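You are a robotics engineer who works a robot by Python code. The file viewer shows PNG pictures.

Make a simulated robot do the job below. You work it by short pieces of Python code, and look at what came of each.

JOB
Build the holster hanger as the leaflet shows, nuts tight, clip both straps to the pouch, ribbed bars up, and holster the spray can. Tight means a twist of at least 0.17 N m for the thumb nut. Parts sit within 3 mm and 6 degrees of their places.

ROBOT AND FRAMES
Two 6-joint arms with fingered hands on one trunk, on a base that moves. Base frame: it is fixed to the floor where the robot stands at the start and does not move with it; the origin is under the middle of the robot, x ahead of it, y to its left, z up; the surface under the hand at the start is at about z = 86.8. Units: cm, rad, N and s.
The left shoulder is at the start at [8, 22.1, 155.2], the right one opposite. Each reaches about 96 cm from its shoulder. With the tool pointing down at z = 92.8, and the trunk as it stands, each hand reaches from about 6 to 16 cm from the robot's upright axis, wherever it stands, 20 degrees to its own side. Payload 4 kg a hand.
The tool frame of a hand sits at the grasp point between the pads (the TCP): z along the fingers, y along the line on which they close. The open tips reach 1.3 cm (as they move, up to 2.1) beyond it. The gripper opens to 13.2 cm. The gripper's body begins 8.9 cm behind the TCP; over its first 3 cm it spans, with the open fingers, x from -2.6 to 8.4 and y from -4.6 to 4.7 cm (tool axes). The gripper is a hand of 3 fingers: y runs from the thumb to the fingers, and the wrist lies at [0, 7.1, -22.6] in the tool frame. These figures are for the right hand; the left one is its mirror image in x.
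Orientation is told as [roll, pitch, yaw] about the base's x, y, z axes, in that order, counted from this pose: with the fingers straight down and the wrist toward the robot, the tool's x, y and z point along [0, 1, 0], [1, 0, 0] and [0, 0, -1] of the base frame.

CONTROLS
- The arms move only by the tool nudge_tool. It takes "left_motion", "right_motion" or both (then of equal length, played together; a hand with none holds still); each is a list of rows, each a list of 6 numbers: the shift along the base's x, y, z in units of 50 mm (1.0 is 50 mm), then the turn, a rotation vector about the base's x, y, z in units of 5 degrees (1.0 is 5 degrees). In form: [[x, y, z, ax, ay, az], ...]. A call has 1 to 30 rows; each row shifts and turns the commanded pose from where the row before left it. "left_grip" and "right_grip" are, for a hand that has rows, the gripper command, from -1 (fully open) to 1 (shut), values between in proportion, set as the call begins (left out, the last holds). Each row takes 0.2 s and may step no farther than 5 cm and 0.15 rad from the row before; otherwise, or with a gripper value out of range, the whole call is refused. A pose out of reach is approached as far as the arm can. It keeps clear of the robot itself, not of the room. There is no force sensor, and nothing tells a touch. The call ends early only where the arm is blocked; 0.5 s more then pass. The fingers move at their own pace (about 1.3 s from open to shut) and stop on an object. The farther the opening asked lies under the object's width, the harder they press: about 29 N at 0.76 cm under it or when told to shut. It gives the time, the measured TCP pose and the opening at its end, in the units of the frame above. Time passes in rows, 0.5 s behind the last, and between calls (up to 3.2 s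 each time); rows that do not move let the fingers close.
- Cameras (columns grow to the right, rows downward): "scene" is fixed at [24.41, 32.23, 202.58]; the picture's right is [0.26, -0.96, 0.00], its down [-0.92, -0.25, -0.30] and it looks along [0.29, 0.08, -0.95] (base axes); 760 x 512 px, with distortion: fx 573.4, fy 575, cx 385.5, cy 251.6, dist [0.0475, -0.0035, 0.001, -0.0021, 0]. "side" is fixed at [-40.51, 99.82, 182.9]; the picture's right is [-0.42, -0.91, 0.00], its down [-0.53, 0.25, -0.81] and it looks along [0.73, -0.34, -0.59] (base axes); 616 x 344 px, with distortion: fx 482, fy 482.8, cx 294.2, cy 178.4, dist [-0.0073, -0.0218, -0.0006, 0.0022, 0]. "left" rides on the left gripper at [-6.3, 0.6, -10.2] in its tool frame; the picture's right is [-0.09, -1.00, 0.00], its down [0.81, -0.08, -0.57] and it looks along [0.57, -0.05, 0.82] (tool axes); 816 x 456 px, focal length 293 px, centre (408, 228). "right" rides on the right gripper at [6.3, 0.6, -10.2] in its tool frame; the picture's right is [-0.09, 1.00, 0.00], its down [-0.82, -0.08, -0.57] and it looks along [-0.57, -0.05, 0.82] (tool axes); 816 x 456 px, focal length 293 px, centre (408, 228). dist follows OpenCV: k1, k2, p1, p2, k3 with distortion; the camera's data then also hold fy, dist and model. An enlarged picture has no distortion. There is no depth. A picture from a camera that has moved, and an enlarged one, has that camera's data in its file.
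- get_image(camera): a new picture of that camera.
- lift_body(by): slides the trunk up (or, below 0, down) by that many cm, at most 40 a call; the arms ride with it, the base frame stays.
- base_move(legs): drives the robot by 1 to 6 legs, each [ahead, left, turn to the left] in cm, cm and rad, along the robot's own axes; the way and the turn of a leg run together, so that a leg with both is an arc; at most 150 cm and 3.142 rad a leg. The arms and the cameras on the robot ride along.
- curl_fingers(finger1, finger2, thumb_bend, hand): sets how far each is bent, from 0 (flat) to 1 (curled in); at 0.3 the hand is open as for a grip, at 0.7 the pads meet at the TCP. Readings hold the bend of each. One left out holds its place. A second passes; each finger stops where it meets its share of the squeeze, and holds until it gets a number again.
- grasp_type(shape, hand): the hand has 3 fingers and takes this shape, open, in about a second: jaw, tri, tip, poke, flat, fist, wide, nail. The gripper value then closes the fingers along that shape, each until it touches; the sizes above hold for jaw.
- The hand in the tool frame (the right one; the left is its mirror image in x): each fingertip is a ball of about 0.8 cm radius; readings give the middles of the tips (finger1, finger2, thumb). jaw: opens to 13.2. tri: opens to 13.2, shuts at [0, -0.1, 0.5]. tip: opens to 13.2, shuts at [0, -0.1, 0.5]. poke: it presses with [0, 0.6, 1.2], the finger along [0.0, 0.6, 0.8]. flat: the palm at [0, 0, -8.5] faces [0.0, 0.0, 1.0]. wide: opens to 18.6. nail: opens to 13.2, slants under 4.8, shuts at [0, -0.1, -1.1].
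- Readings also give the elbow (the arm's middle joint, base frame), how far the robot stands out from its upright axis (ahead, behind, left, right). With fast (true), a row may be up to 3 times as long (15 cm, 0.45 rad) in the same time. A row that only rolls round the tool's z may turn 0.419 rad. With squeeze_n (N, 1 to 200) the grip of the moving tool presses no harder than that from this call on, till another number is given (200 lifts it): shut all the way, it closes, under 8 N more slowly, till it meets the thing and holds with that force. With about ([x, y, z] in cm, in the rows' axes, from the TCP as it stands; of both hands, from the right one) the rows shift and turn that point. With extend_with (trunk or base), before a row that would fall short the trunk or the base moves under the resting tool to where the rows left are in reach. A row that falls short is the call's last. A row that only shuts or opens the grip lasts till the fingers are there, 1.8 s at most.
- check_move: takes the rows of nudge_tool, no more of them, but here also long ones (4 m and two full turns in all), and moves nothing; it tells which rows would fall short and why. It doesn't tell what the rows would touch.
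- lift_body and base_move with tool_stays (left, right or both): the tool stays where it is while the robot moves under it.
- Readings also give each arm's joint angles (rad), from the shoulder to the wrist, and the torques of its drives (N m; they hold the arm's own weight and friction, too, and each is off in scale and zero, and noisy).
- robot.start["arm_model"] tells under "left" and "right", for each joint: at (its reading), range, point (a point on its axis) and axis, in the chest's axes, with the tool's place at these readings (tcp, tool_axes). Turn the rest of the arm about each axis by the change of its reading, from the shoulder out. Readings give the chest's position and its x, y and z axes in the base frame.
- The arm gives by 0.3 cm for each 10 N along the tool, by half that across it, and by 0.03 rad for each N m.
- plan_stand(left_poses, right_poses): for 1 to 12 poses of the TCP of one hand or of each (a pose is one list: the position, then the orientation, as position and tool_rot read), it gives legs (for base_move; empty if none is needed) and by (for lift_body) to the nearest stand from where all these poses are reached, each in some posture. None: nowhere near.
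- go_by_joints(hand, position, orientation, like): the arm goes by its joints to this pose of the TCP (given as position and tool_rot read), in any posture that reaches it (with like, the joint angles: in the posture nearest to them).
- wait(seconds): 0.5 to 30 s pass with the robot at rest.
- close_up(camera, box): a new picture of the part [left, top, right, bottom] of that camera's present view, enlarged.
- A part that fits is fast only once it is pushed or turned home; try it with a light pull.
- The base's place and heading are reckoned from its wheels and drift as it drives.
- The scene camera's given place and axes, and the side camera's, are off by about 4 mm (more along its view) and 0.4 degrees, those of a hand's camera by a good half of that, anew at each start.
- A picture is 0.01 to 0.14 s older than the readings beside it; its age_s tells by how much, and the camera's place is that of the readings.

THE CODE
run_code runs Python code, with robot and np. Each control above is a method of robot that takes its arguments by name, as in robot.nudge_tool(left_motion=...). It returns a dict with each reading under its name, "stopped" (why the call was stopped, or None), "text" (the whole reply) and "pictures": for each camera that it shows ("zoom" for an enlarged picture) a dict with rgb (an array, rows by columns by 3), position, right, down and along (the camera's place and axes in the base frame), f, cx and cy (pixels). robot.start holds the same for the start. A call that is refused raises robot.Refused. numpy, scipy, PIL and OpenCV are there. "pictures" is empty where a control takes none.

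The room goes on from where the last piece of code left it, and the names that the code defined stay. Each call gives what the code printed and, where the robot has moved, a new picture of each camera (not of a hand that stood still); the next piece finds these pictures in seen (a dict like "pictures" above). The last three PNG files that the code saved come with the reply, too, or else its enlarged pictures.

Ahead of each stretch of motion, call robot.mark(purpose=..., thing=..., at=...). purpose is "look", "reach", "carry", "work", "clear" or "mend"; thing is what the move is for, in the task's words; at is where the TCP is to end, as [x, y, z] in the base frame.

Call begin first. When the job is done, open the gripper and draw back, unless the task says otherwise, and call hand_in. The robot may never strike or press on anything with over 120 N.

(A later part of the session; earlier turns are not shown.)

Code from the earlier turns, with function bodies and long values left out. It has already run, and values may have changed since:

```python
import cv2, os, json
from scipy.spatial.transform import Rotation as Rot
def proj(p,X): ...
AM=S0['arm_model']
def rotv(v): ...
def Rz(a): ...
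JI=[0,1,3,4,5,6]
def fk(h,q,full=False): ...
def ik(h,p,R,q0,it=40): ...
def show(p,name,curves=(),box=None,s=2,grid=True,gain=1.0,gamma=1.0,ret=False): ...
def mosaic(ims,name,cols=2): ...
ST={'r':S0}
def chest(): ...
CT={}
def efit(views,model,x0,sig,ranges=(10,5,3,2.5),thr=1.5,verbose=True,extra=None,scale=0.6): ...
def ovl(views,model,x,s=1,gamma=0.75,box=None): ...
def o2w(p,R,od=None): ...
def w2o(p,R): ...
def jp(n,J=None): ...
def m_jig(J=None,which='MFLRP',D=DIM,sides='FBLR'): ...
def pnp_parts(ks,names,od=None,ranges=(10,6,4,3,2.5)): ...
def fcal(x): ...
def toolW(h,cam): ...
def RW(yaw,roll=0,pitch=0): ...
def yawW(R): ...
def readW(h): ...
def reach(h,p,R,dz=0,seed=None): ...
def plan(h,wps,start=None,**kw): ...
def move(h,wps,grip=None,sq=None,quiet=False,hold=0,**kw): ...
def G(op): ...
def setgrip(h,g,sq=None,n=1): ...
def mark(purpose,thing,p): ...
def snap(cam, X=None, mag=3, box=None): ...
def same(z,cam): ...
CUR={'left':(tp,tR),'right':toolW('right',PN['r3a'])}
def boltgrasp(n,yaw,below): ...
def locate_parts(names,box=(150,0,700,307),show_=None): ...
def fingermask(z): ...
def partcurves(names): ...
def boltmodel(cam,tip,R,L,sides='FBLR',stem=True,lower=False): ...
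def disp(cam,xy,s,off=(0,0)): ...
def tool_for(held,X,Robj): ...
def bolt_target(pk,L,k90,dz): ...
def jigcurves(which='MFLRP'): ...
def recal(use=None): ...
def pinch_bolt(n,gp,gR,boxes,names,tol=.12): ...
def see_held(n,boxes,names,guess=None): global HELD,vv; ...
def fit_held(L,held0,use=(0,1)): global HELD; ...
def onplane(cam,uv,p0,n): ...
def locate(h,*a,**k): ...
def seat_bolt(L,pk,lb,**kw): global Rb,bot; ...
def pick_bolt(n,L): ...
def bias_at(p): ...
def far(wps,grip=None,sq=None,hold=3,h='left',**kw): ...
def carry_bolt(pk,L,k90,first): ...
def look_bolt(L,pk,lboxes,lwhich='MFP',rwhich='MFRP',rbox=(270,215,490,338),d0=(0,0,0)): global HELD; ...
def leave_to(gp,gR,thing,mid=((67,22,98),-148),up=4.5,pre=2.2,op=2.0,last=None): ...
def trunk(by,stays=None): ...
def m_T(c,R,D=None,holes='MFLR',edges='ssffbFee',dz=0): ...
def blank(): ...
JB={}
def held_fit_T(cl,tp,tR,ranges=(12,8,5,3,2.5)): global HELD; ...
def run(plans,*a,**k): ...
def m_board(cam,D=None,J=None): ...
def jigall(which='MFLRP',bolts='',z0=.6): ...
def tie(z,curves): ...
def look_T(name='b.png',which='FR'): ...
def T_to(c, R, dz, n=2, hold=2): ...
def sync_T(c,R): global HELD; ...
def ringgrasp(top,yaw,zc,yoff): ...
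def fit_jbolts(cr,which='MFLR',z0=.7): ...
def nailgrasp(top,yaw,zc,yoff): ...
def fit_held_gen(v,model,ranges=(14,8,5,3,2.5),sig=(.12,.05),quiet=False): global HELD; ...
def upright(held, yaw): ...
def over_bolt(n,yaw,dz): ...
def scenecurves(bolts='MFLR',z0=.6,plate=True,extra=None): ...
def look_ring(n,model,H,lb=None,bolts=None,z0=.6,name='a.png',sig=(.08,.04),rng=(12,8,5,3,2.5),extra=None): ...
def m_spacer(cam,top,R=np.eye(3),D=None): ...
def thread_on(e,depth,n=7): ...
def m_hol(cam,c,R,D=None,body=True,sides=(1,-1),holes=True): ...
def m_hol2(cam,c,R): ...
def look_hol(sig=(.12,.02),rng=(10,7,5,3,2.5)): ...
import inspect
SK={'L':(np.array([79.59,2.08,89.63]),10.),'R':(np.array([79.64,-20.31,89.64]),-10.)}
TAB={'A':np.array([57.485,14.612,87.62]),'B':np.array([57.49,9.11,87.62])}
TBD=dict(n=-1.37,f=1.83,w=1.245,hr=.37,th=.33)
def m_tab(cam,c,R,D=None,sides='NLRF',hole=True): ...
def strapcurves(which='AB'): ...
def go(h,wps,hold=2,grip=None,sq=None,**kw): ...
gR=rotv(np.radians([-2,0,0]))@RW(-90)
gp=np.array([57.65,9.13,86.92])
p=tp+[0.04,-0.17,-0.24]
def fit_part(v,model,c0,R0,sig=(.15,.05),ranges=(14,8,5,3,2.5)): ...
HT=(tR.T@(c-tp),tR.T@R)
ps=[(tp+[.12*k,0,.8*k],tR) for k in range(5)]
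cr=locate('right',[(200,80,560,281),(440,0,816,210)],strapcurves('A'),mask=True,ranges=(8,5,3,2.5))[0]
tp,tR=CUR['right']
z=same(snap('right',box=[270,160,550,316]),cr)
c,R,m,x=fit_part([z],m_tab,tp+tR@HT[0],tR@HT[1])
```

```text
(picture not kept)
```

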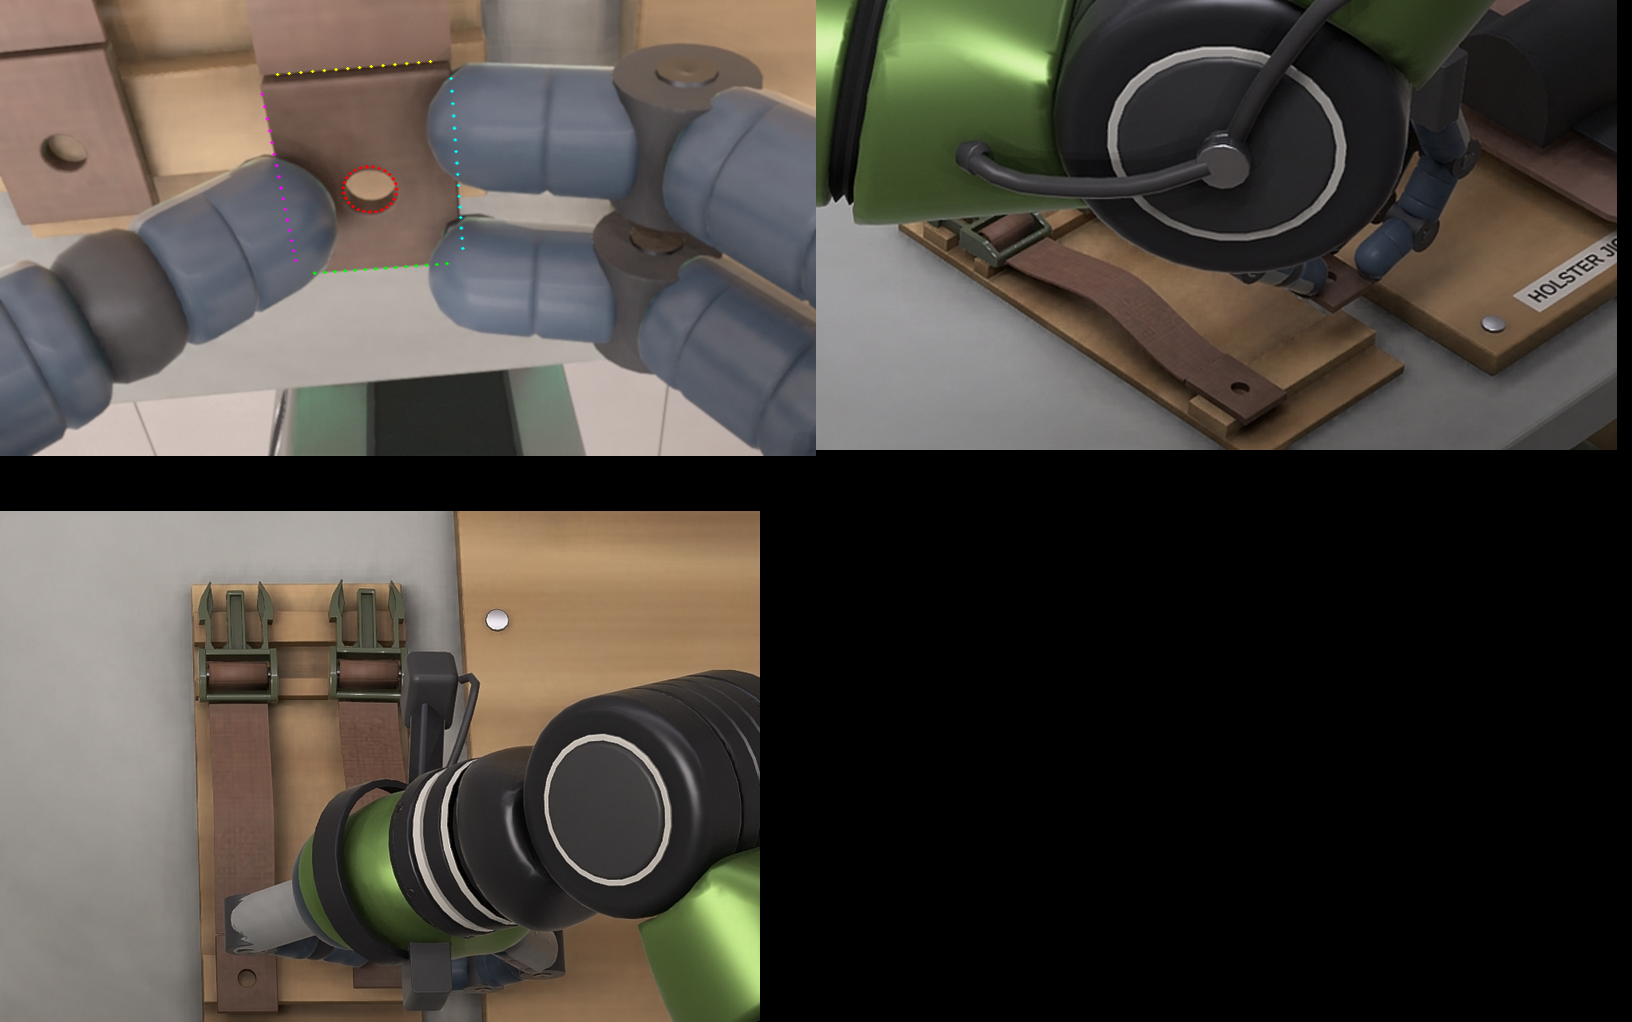

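```python
tp,tR=CUR['right'];HT=(tR.T@(c-tp),tR.T@R);print(HT[0])
p0=np.array([57.73,9.03,87.0])
go('right',[(p0+[1.4,0,6],tR),(p0+[3.0,0,9],tR),(p0+[5.2,0,11.5],tR)],hold=0,v=2.5)
tp,tR=CUR['right']
mosaic([show(snap('right',box=[200,0,616,232]),None,[],s=1,grid=False),show(snap('side',np.array([68,9,92]),4),None,[],s=1.3,grid=False),show(snap('scene',np.array([68,9,92]),5),None,[],s=1,grid=False)],'a.png')
```

```text
[-0.14  -0.312 -0.556]
right at [62.8   9.15 98.7 ] yaw -90.0 off [-0.13  0.12  0.2 ] [-0.25 -0.26 -0.02] open 1.32 t 208.1 chest z 153.62
at 208 s; pictures: scene, right, side, a.png
```

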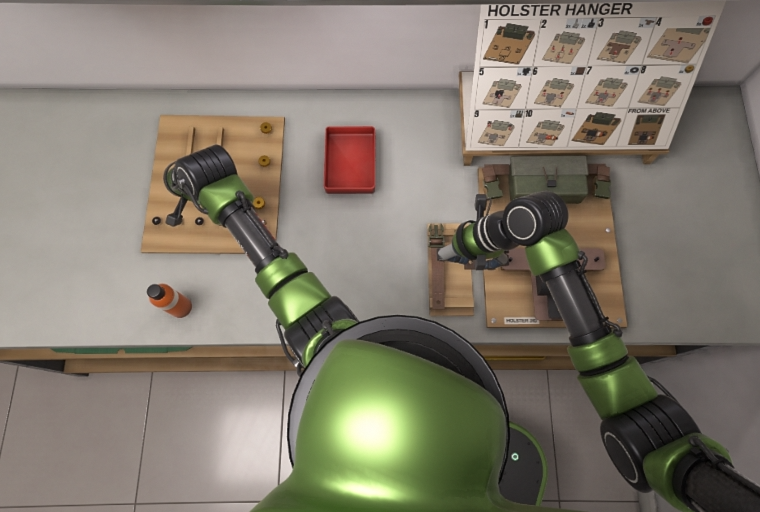

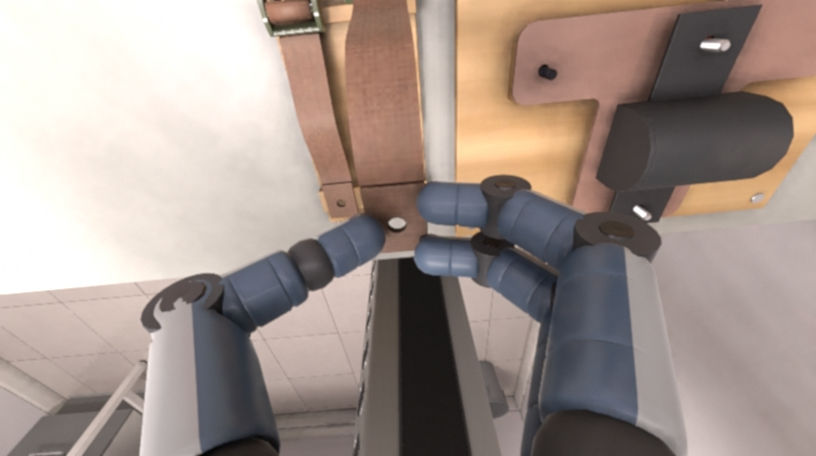

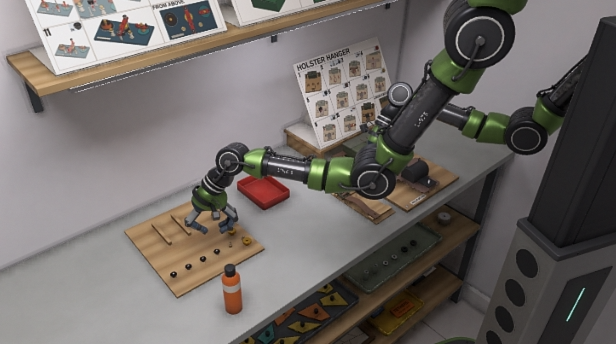

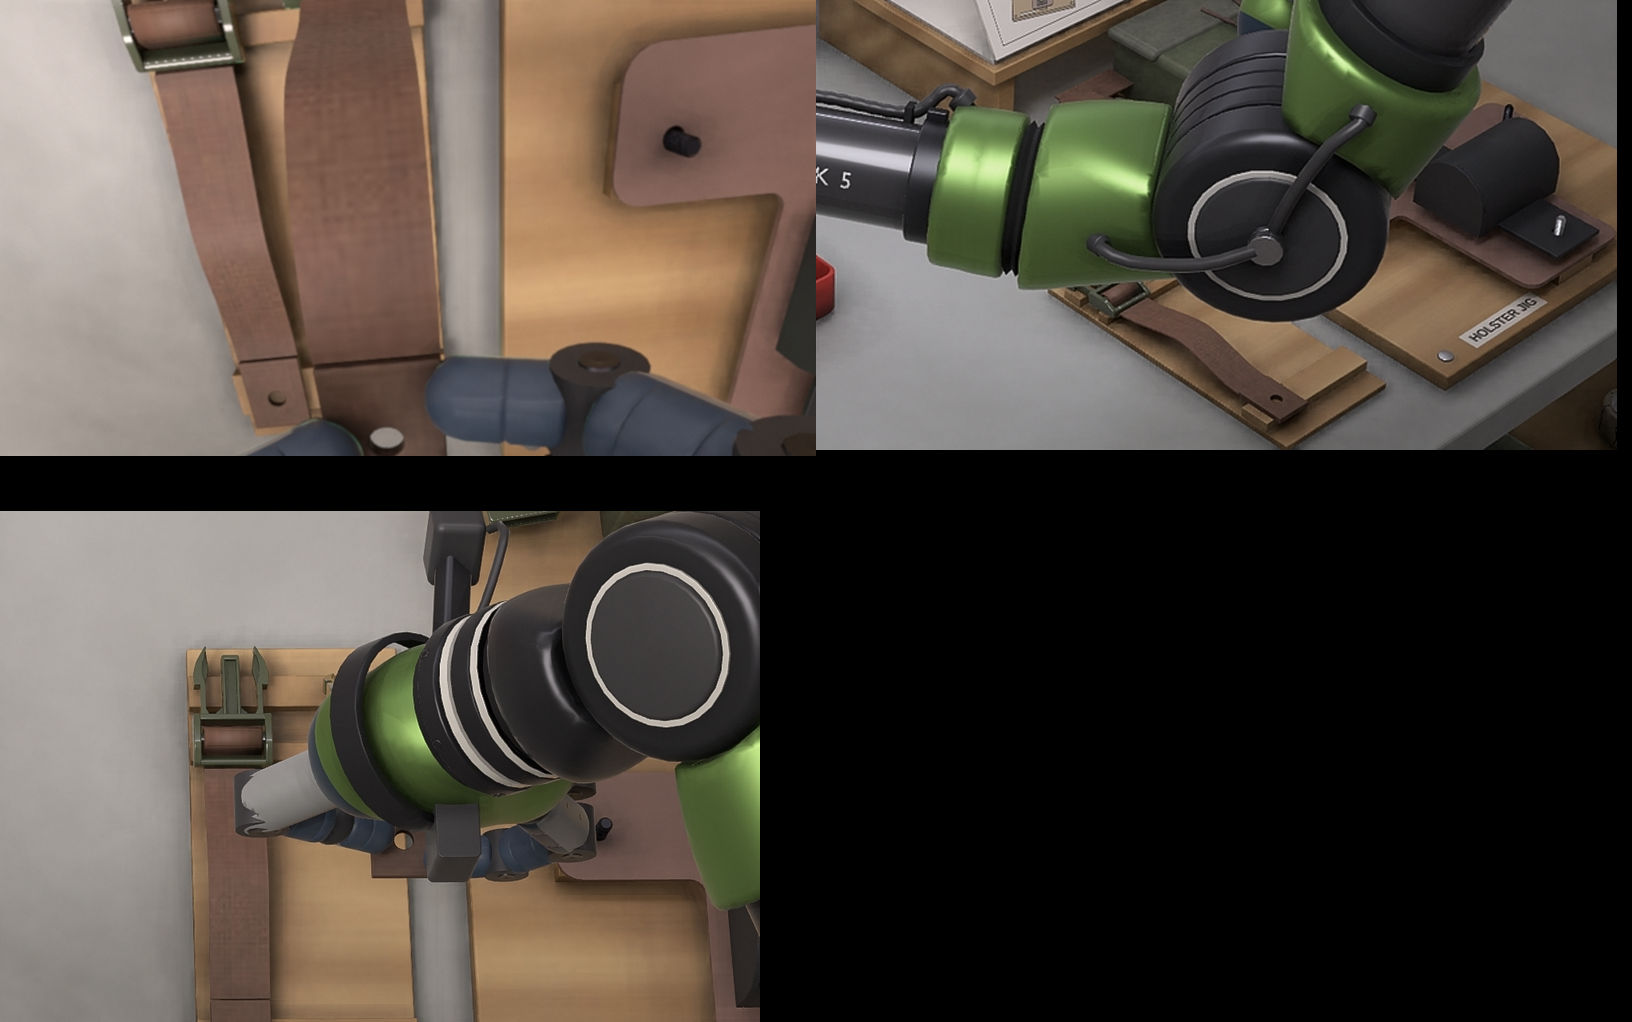

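```python
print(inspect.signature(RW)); print(RW(180,25,0), RW(180,0,20))
def camW(h,p,R): return p+R@CT[h][0], R@CT[h][1]
for p in([72,30,95],[74,28,95],[70,34,95]):
  for yaw in(-150,-165,-180):
    for roll in(25,40):
        R=RW(yaw,roll);cp,cR=camW('left',np.array(p,float),R)
        out=[]
        for X in([66,-.3,90],[78,2,89],[72,2,104],[66,-18,90],[78,-20,89]):
            d=cR.T@(np.array(X)-cp);out.append((int(408+293*d[0]/d[2]),int(228+293*d[1]/d[2])))
        print(p,yaw,roll,reach('left',np.array(p,float),R,0),cp.round(0),out)
```

```text
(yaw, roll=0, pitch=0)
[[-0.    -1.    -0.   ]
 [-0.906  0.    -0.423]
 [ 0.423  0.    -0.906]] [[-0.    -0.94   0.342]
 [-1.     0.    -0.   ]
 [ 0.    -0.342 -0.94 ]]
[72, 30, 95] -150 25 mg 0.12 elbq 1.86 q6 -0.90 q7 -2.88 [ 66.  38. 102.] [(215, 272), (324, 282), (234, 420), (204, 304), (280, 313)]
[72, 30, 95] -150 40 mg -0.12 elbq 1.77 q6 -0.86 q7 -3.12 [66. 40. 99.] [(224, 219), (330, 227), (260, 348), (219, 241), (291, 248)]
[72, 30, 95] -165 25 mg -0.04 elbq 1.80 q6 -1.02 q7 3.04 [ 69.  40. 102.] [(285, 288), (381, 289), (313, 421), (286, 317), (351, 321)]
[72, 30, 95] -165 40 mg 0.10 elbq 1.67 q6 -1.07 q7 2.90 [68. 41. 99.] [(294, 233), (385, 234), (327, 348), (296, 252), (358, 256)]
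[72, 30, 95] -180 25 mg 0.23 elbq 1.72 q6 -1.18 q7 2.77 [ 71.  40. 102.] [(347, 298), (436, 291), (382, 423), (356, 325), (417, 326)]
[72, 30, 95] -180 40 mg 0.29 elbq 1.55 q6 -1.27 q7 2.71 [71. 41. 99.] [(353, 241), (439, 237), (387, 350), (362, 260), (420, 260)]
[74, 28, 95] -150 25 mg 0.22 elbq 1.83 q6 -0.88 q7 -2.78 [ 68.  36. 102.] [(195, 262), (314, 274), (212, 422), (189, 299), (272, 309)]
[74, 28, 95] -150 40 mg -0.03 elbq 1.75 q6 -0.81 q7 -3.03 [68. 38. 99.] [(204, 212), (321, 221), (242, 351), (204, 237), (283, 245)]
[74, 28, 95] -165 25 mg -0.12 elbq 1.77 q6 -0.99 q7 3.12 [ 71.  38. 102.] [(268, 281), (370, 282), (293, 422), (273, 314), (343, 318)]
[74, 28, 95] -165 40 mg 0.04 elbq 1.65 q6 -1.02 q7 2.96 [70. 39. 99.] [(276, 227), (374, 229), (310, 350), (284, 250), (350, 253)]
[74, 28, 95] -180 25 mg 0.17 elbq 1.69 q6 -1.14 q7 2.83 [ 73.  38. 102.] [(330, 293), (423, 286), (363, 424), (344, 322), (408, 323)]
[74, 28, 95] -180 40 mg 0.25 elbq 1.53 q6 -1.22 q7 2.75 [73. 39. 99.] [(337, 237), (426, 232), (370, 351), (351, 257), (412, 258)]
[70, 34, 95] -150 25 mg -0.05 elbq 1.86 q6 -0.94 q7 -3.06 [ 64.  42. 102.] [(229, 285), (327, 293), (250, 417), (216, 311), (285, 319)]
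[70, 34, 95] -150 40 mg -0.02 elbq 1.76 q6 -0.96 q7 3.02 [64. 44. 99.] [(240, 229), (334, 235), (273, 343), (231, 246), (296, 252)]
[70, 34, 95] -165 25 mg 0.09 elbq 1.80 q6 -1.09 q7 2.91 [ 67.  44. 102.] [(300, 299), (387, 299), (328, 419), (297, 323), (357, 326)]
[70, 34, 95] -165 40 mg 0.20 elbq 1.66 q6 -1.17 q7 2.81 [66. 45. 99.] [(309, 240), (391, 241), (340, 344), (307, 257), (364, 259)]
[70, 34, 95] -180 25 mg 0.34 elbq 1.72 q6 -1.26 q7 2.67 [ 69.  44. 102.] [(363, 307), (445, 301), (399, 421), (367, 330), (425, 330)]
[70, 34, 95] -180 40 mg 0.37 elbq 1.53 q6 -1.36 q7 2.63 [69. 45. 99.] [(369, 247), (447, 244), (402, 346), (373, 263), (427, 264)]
at 208 s; pictures: none, as the robot has not moved
```

```python
q=np.array(ST['r']['left_joint angles'])[JI]
o=fk('left',q,full=True);print(type(o),len(o));print(o)
print(chest(), JI, AM.keys()); print(AM['left']['range'])
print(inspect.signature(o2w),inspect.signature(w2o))
```

```text
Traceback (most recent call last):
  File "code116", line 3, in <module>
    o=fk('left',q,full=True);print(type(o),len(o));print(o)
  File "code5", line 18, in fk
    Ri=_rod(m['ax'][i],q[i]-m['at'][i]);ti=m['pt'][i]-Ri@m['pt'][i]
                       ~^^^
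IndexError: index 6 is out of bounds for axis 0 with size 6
at 208 s; pictures: none, as the robot has not moved
```

```python
q=np.array(ST['r']['left_joint angles'])
o=fk('left',q,full=True);print(type(o),len(o));print(o)
print(chest(), JI, AM.keys()); print(AM['left'])
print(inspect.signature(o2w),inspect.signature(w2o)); print(ik('left',o[0],o[1],q))
```

```text
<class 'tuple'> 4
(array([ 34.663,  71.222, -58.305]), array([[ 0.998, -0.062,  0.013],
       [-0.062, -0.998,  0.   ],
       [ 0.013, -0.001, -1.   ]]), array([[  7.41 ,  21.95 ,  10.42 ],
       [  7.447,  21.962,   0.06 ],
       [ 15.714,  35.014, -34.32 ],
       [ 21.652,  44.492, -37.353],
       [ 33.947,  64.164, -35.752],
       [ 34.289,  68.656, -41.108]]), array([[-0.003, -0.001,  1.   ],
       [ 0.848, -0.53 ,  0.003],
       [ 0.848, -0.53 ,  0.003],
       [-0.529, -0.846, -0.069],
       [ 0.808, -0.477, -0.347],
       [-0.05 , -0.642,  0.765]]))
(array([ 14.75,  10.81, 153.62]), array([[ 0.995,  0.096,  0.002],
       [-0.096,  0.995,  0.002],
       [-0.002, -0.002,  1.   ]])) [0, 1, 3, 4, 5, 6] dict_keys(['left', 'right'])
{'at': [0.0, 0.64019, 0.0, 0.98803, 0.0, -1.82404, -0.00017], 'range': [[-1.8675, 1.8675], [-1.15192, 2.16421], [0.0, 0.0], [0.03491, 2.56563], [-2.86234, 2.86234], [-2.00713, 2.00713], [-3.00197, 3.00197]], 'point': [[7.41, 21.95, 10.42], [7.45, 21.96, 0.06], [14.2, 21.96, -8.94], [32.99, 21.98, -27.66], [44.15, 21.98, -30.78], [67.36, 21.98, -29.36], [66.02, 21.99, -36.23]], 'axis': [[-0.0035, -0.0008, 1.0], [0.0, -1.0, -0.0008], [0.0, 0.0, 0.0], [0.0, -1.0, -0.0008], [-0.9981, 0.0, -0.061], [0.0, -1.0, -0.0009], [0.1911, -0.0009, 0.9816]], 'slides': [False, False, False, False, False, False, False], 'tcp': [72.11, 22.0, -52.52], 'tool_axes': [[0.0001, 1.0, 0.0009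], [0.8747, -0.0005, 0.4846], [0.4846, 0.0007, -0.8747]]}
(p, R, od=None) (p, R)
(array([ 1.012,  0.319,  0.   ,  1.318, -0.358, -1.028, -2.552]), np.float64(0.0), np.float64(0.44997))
at 208 s; pictures: none, as the robot has not moved
```

```python
def armW(h,q,dz=0):
    p,R,pts,ax=fk(h,q,full=True);c,Rc=chest();c=c+[0,0,dz]
    tp,tR=o2w(c+Rc@p,Rc@R);return tp,tR,np.array([o2w(c+Rc@x,np.eye(3))[0] for x in pts])
def segdist(a,b,c,d):
    s=np.linspace(0,1,25)[:,None];P=a+(b-a)*s;e=d-c;t=np.clip((P-c)@e/(e@e),0,1)[:,None];return np.linalg.norm(P-(c+t*e),axis=1).min()
sidepos=snap('side',np.array([66,0,90.]),2)['position'];scenepos=snap('scene',np.array([66,0,90.]),2)['position']
def clearance(h,q,cam,X,dz=0):
    tp,tR,P=armW(h,q,dz);S=[(P[1],P[2],6.5),(P[2],P[3],6),(P[3],P[4],4.5),(P[4],tp-tR[:,2]*6,5)]
    return min(segdist(a,b,cam,np.array(X,float))-r for a,b,r in S)
q0=np.array(ST['r']['left_joint angles']);tp0,tR0,P=armW('left',q0);print(tp0,P)
TG=[[66,-.3,90],[78,2,89],[72,2,98],[66,-18,90],[78,-20,89]]
print([round(clearance('left',q0,sidepos,X),1) for X in TG])
fm=fingermask(dict(rgb=robot.get_image(camera='left')['pictures']['left']['rgb']))
rng=np.random.default_rng(0);lim=np.array(AM['left']['range']);res_=[]
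for i in range(60000):
    q=q0+rng.normal(0,1,7)*[.35,.25,0,.35,.5,.5,.4]
    if ((q-lim[:,0])[JI]<.12).any() or ((lim[:,1]-q)[JI]<.12).any(): continue
    tp,tR,P=armW('left',q)
    if tp[2]<95 or tp[1]<33 or tp[0]>80 or tp[0]<66 or tp[2]>112: continue
    cp,cR=camW('left',tp,tR);ok=True;px=[]
    for X in TG:
        d=cR.T@(np.array(X)-cp)
        x,y=408+293*d[0]/d[2],228+293*d[1]/d[2];px.append((int(x),int(y)))
        if d[2]<=0 or not(20<x<796 and 15<y<155): ok=False;break
    if not ok: continue
    cl_=[clearance('left',q,sidepos,X) for X in TG]
    res_.append((np.linalg.norm(tp-tp0)+20*np.linalg.norm(Rot.from_matrix(tR@tR0.T).as_rotvec()),min(cl_),q,tp,tR,px,cl_))
print(len(res_))
for r_ in sorted(res_,key=lambda r:r[0])[:6]+sorted(res_,key=lambda r:-r[1])[:6]: print(round(r_[0]),r_[3].round(0),r_[4][:,2].round(2),round(yawW(r_[4])),r_[5],np.round(r_[6]))
blank()
```

```text
[75.165 60.369 95.107] [[ 32.047  24.443 163.982]
 [ 32.06   24.43  153.622]
 [ 44.417  33.547 119.2  ]
 [ 53.385  40.216 116.137]
 [ 71.99   54.08  117.676]
 [ 73.927  58.135 112.309]]
[np.float64(-3.7), np.float64(-4.4), np.float64(-2.9), np.float64(-0.5), np.float64(-5.8)]
73
18 [ 75.  59. 101.] [ 0.15 -0.54 -0.83] -120 [(112, 89), (188, 148), (106, 151), (91, 103), (151, 153)] [ 0. -6. -6.  2. -3.]
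18 [ 72.  60. 100.] [ 0.12 -0.52 -0.84] -106 [(81, 42), (155, 121), (58, 106), (47, 47), (107, 113)] [-0. -6. -6.  2. -3.]
18 [ 78.  57. 102.] [-0.08 -0.47 -0.88] -107 [(85, 62), (150, 143), (46, 118), (51, 78), (101, 145)] [ 6. -0. -1.  7.  1.]
21 [75. 53. 96.] [ 0.  -0.6 -0.8] -108 [(121, 59), (186, 141), (86, 121), (97, 68), (147, 134)] [ 1. -5. -5.  3. -2.]
21 [ 76.  59. 103.] [ 0.28 -0.55 -0.79] -125 [(106, 76), (192, 130), (114, 142), (88, 95), (156, 139)] [-2. -4. -5.  1. -5.]
22 [ 72.  58. 103.] [-0.1  -0.5  -0.86] -96 [(120, 56), (167, 138), (76, 105), (77, 57), (112, 125)] [ 3. -4. -4.  4. -1.]
29 [ 72.  56. 102.] [-0.19 -0.75 -0.64] -81 [(253, 52), (263, 125), (205, 82), (225, 48), (230, 106)] [9. 4. 3. 9. 4.]
26 [ 78.  55. 105.] [-0.07 -0.67 -0.74] -108 [(218, 39), (257, 112), (187, 85), (191, 51), (219, 111)] [7. 2. 1. 8. 3.]
33 [ 80.  47. 109.] [-0.24 -0.54 -0.81] -103 [(233, 69), (266, 143), (197, 109), (190, 84), (211, 146)] [8. 2. 1. 8. 3.]
28 [ 70.  56. 101.] [-0.25 -0.66 -0.71] -73 [(199, 46), (205, 125), (138, 71), (163, 35), (164, 98)] [7. 2. 1. 8. 3.]
29 [ 75.  55. 109.] [-0.19 -0.58 -0.79] -101 [(227, 81), (257, 148), (194, 120), (191, 88), (210, 144)] [6. 1. 0. 7. 2.]
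46 [ 78.  37. 100.] [-0.18 -0.86 -0.48] -92 [(345, 25), (357, 118), (291, 67), (314, 38), (320, 107)] [ 6.  0. -0.  7.  2.]
at 208 s; pictures: b.png
```

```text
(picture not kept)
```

```python
best=sorted(res_,key=lambda r:-r[1])[0]
mark('look','strap plug',best[3])
go('left',[(best[3],best[4])],hold=0)
X=np.array([70,8,93.])
mosaic([show(snap('left',X,6),None,[],s=1,grid=False),show(snap('side',X,5),None,[],s=1.3,grid=False)],'a.png')
```

```text
left at [ 71.82  55.43 102.02] yaw -81.0 off [-0.12 -0.15  0.18] [ 0.04  0.13 -0.35] open 2.92 t 210.4 chest z 153.43
at 210 s; pictures: scene, left, side, a.png
```

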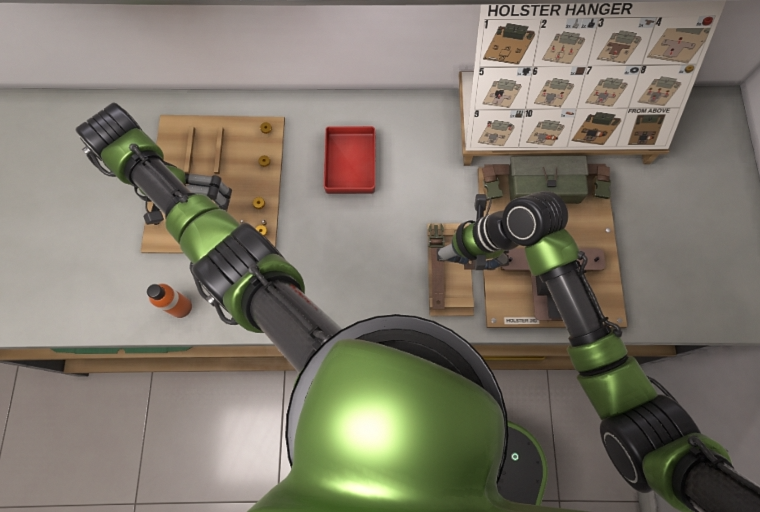

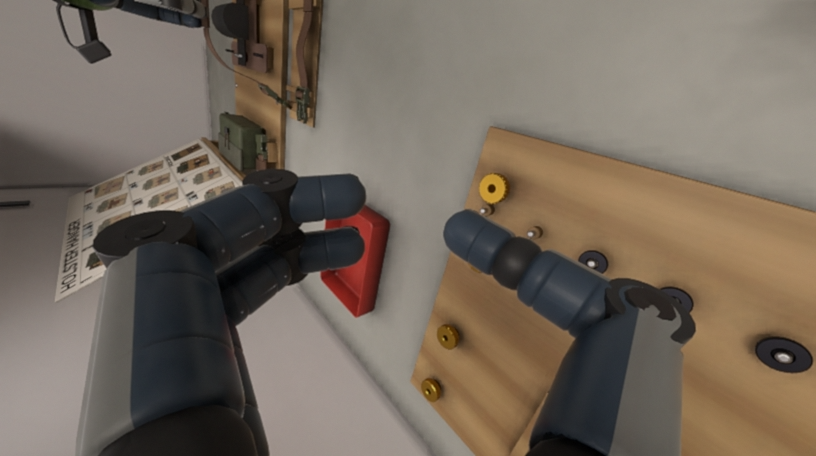

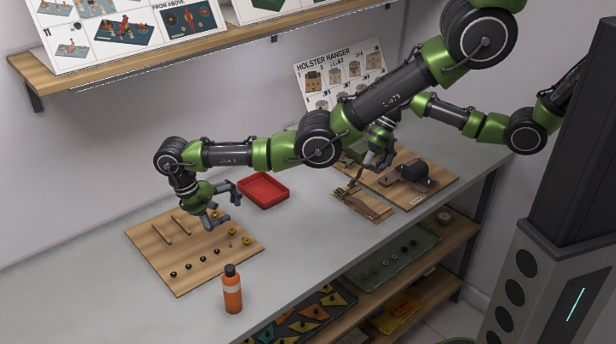

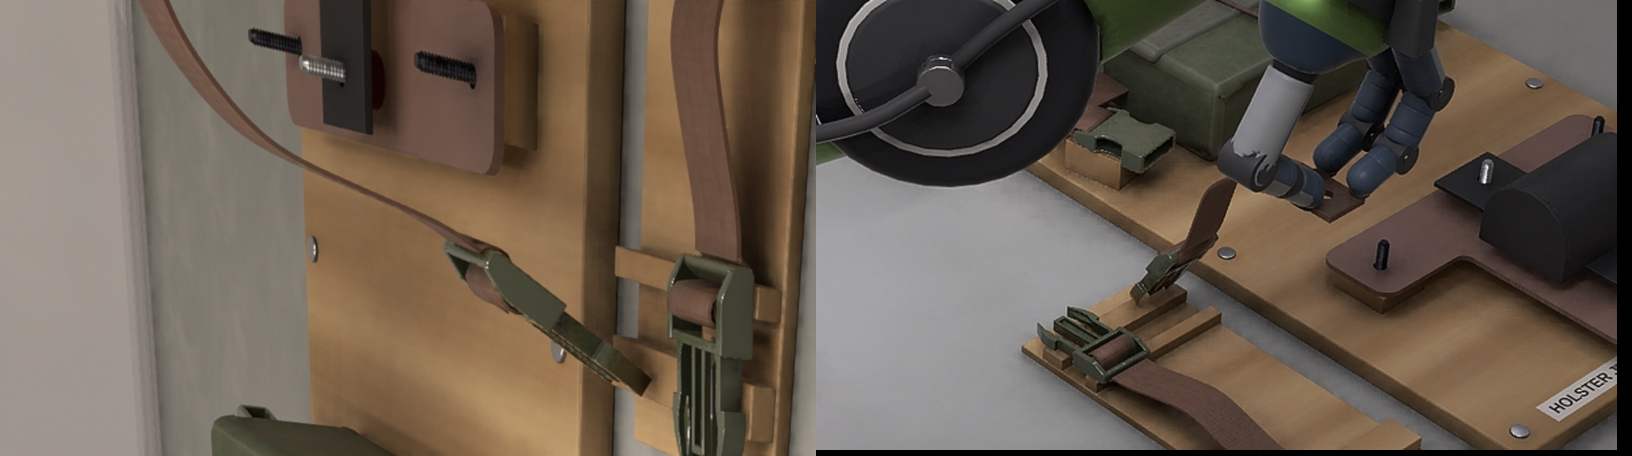

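```python
def bcurves(cam): return scenecurves('MLR',.6)(cam)
cl=locate('left',[(170,0,400,129)],bcurves,ranges=(8,5,3,2.5),name='c.png',setcur=True)[0]
def sideview(v0,ur=(58,86),zr=(86,108),s=40,name=None,cam=None,X=None,mag=3.6,curves=()):
    z=same(snap('left',np.array(X if X is not None else [(ur[0]+ur[1])/2,v0,(zr[0]+zr[1])/2]),mag),cam or cl)
    U,Zz=np.meshgrid(np.arange(ur[0],ur[1],1/s),np.arange(zr[1],zr[0],-1/s))
    vv=v0(U) if callable(v0) else U*0+v0
    uv=proj(z,np.c_[U.ravel(),vv.ravel(),Zz.ravel()]).reshape(U.shape+(2,)).astype(np.float32)
    im=cv2.remap(z['rgb'],uv[...,0],uv[...,1],cv2.INTER_CUBIC);im=(255*(im/255.)**.7).astype(np.uint8).copy()
    for u in range(int(ur[0])+1,int(ur[1])):
        for zz in range(int(zr[0])+1,int(zr[1])): cv2.circle(im,(int((u-ur[0])*s),int((zr[1]-zz)*s)),1,(0,255,255),-1)
        if u%2==0: cv2.putText(im,str(u),(int((u-ur[0])*s)-10,14),0,.45,(255,255,0),1)
    for zz in range(int(zr[0])+2,int(zr[1]),2): cv2.putText(im,str(zz),(0,int((zr[1]-zz)*s)+4),0,.45,(255,255,0),1)
    for cv in curves:
        for a,b in cv: cv2.circle(im,(int((a-ur[0])*s),int((zr[1]-b)*s)),2,(0,255,0),-1)
    return im
from PIL import Image
im=sideview(10.6,ur=(60,80),zr=(86,102),s=60,mag=2.2)
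Image.fromarray(im).save('a.png')
```

```text
fit ['210/428 med 0.64']
left pnp d [-0.23 -0.17  0.  ] [ 0.19 -0.2   0.26] sd [0.04 0.06 0.05] tool [ 71.651  55.373 102.06 ] yaw -80.85 tilt [-10.55 -42.68] vs CUR [-0.28 -0.2   0.22]
   actual-cmd [-0.05  0.38  0.03] [ 0.09 -0.2   0.04]
at 210 s; pictures: c.png, a.png
```

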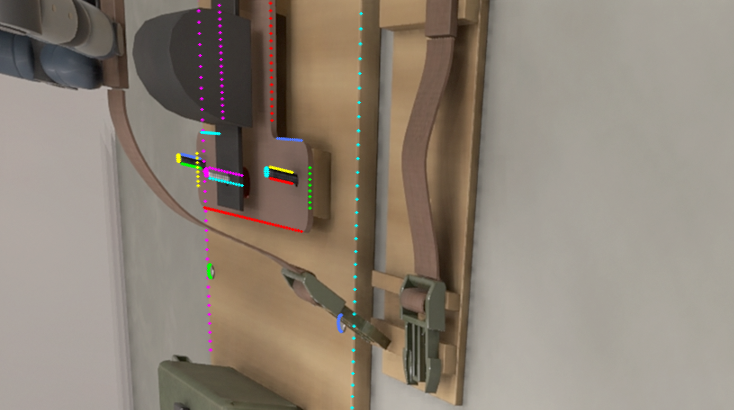

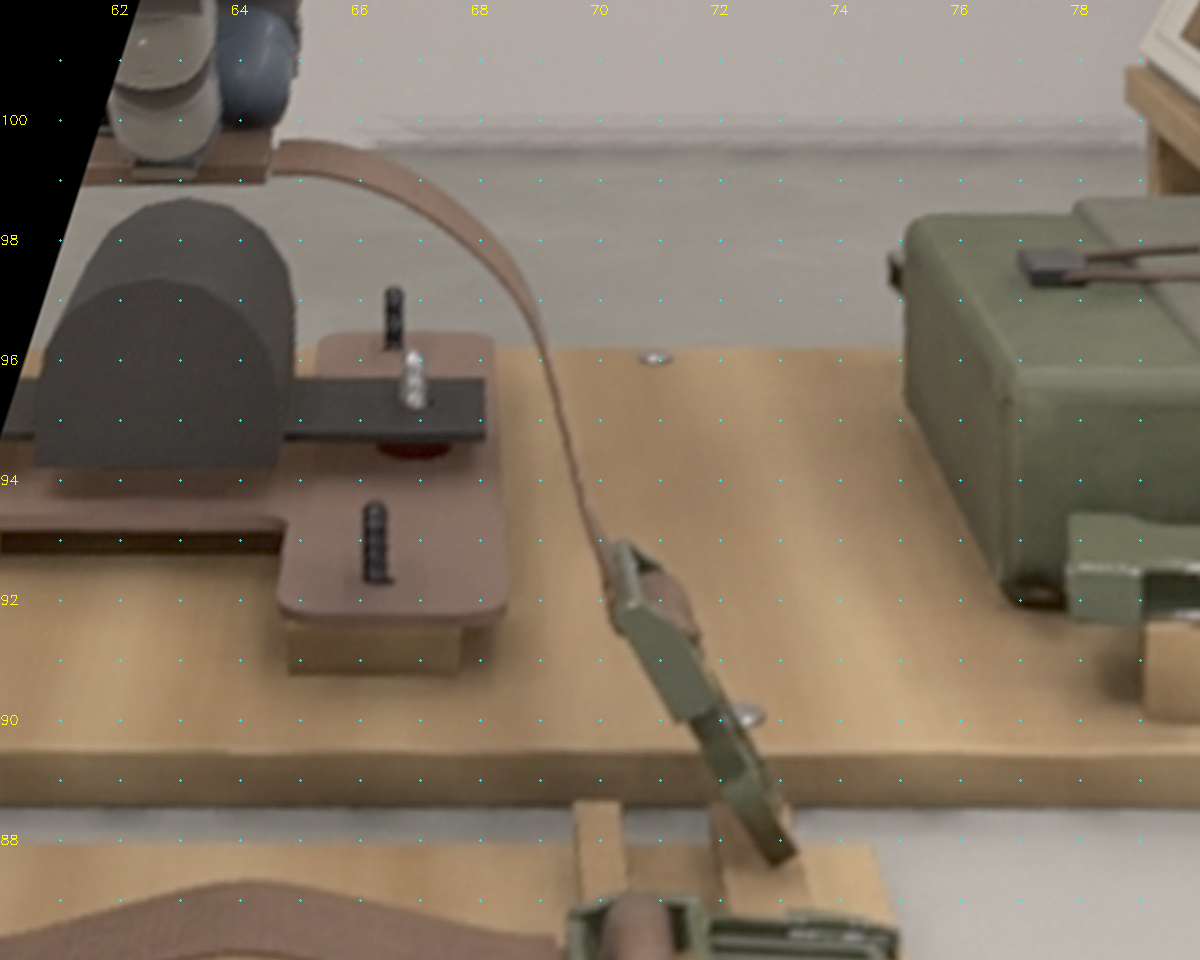

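```python
from scipy.optimize import minimize
N=14;LW=10.15;ds=LW/N;sN=(np.arange(N)+.5)/N
th0=np.radians(17)*np.sin(2*np.pi*sN)           # rest shape
def shape(th,tp_):
    x=np.r_[0,np.cumsum(ds*np.cos(th))];z=np.r_[0,np.cumsum(ds*np.sin(th))]
    e=np.array([np.cos(tp_),np.sin(tp_)]);n=np.array([-e[1],e[0]]);r=np.array([x[-1],z[-1]])
    return x,z,r,e,n
def energy(y,k,a0=0,ww=.3):
    th,tp_=y[:N],y[N];x,z,r,e,n=shape(th,tp_)
    d=np.diff(np.r_[a0,th-th0,tp_]);w=np.r_[2,np.ones(N-1),2]
    return .5*np.sum(w*d**2)/ds+k*((r+2.1*e)[1]+ww*z.mean())
def tipof(y):
    x,z,r,e,n=shape(y[:N],y[N]);return r+5.35*e-.2*n
def solve(k,floor=None,a0=0):
    y0=np.r_[th0-.3,-.3];cons=[] if floor is None else [dict(type='ineq',fun=lambda y:tipof(y)[1]-floor)]
    return minimize(energy,y0,args=(k,a0),constraints=cons,method='SLSQP',options=dict(maxiter=500,ftol=1e-10)).x
for k in(.02,.025,.03,.035,.04):
    y=solve(k);x,z,r,e,n=shape(y[:N],y[N]);print(k,'rear',r+[64.5,99.15],'tip',tipof(y)+[64.5,99.15],np.degrees(y[N]).round(0))
for fl in(-11,-10,-9,-8,-7,-6,-5,-4,-3,-2,-1,0,1,1.5):
    y=solve(.028,fl);print(fl,'hole->tip',(tipof(y)[0]+1.83).round(2),'angle',np.degrees(y[N]).round(0))
```

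```text
0.02 rear [71.932 93.791] tip [74.891 89.329] -54.0
0.025 rear [71.434 93.314] tip [73.943 88.585] -60.0
0.03 rear [71.019 92.958] tip [73.171 88.056] -64.0
0.035 rear [70.668 92.681] tip [72.535 87.663] -67.0
0.04 rear [70.367 92.456] tip [72.004 87.359] -70.0
-11 hole->tip 10.79 angle -63.0
-10 hole->tip 12.08 angle -55.0
-9 hole->tip 13.23 angle -47.0
-8 hole->tip 14.15 angle -39.0
-7 hole->tip 14.91 angle -33.0
-6 hole->tip 15.52 angle -27.0
-5 hole->tip 16.02 angle -21.0
-4 hole->tip 16.42 angle -15.0
-3 hole->tip 16.72 angle -10.0
-2 hole->tip 16.94 angle -4.0
-1 hole->tip 17.08 angle 1.0
0 hole->tip 17.14 angle 6.0
1 hole->tip 17.12 angle 11.0
1.5 hole->tip 17.08 angle 14.0
at 210 s; pictures: none, as the robot has not moved
```

```python
def tabpose(n,s,z,H=None):
    Rt=Rz(np.radians(SK[n][1]));return tool_for(H or HT,np.r_[(JB[n]+Rt@[s,0,0])[:2],z],Rt)
def laypath(n,zend):
    zs=90.15+.2
    return [tabpose(n,s,zs+h) for s,h in((6.2,13.3),(5.9,11.3),(4.6,10),(2.6,8),(1.25,6),(.45,4),(0.08,2.2))]+[tabpose(n,0,zend)]
tp,tR=CUR['right']
wps=[(tp+[2.5,-.5,4],tR)]+laypath('L',JB['L'][2]+.4+.7)
mark('carry','strap tab',wps[-1][0])
go('right',wps,hold=2,v=2.2)
im=sideview(lambda U:-.32+1.25+(U-66)*np.tan(np.radians(10)),ur=(62,87),zr=(86,96),s=55,mag=2.6,X=[75,2,90])
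mosaic([im,show(snap('side',np.array([73,1,90.]),6),None,[],s=2,grid=False)],'a.png',cols=1)
```

```text
right at [66.12 -0.44 91.09] yaw -80.0 off [-0.12  0.14  0.39] [-0.67 -0.26  0.09] open 1.31 t 214.1 chest z 153.43
at 214 s; pictures: scene, right, side, a.png
```

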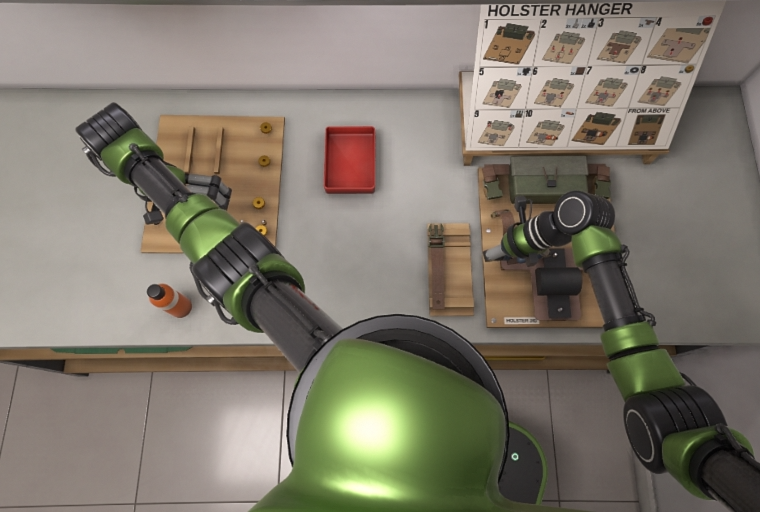

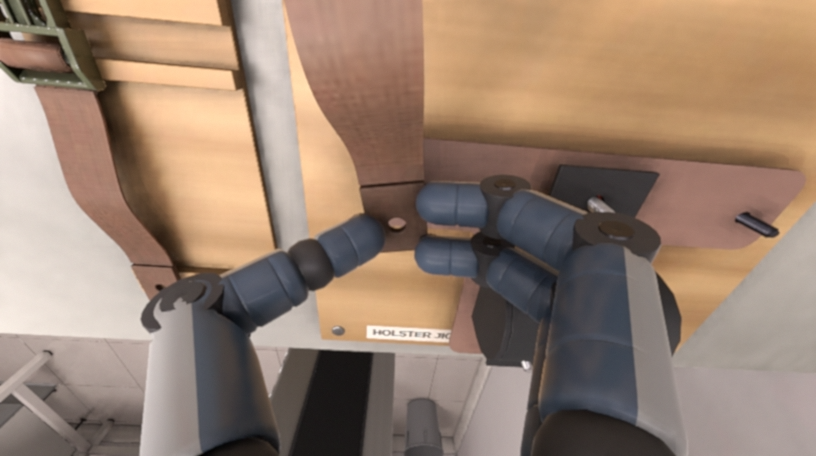

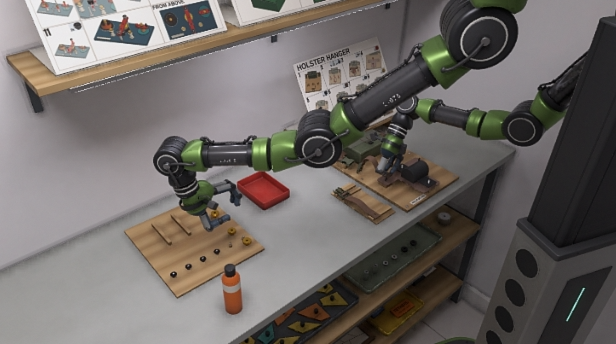

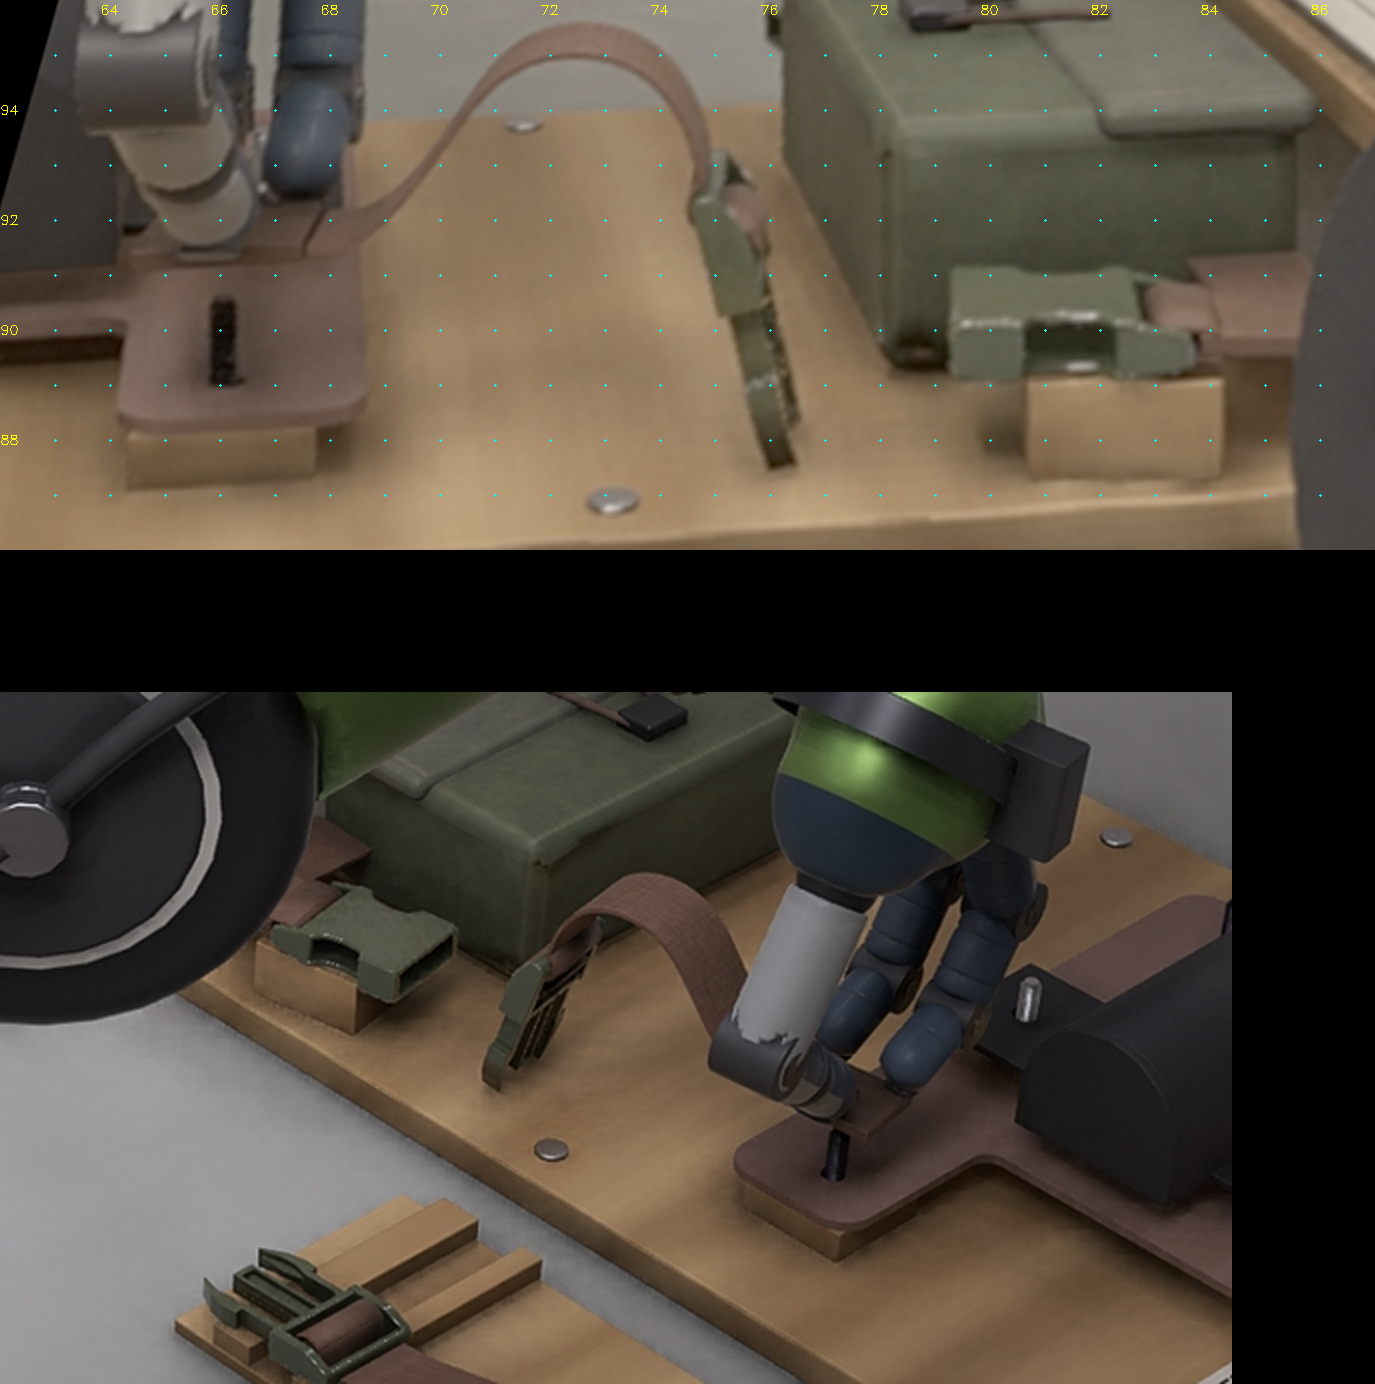

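```python
wps=[tabpose('L',s,z) for s,z in((0.2,95),(1.2,99),(2.8,103),(5.5,104.3),(8.3,104.0))]
mark('mend','strap',wps[-1][0])
go('right',wps,hold=2,v=2.5)
vL=lambda U:-.32+1.25+(U-66)*np.tan(np.radians(10))
im=sideview(vL,ur=(68,88),zr=(88,106),s=50,mag=2.4,X=[78,2,97])
mosaic([im,show(snap('right',box=[200,0,616,232]),None,[],s=1,grid=False)],'a.png',cols=2)
```

```text
right at [ 74.23   0.77 103.38] yaw -80.6 off [-0.18 -0.1  -0.07] [ 0.3  -0.15 -0.48] open 1.31 t 216.6 chest z 153.57
at 217 s; pictures: scene, right, side, a.png
```

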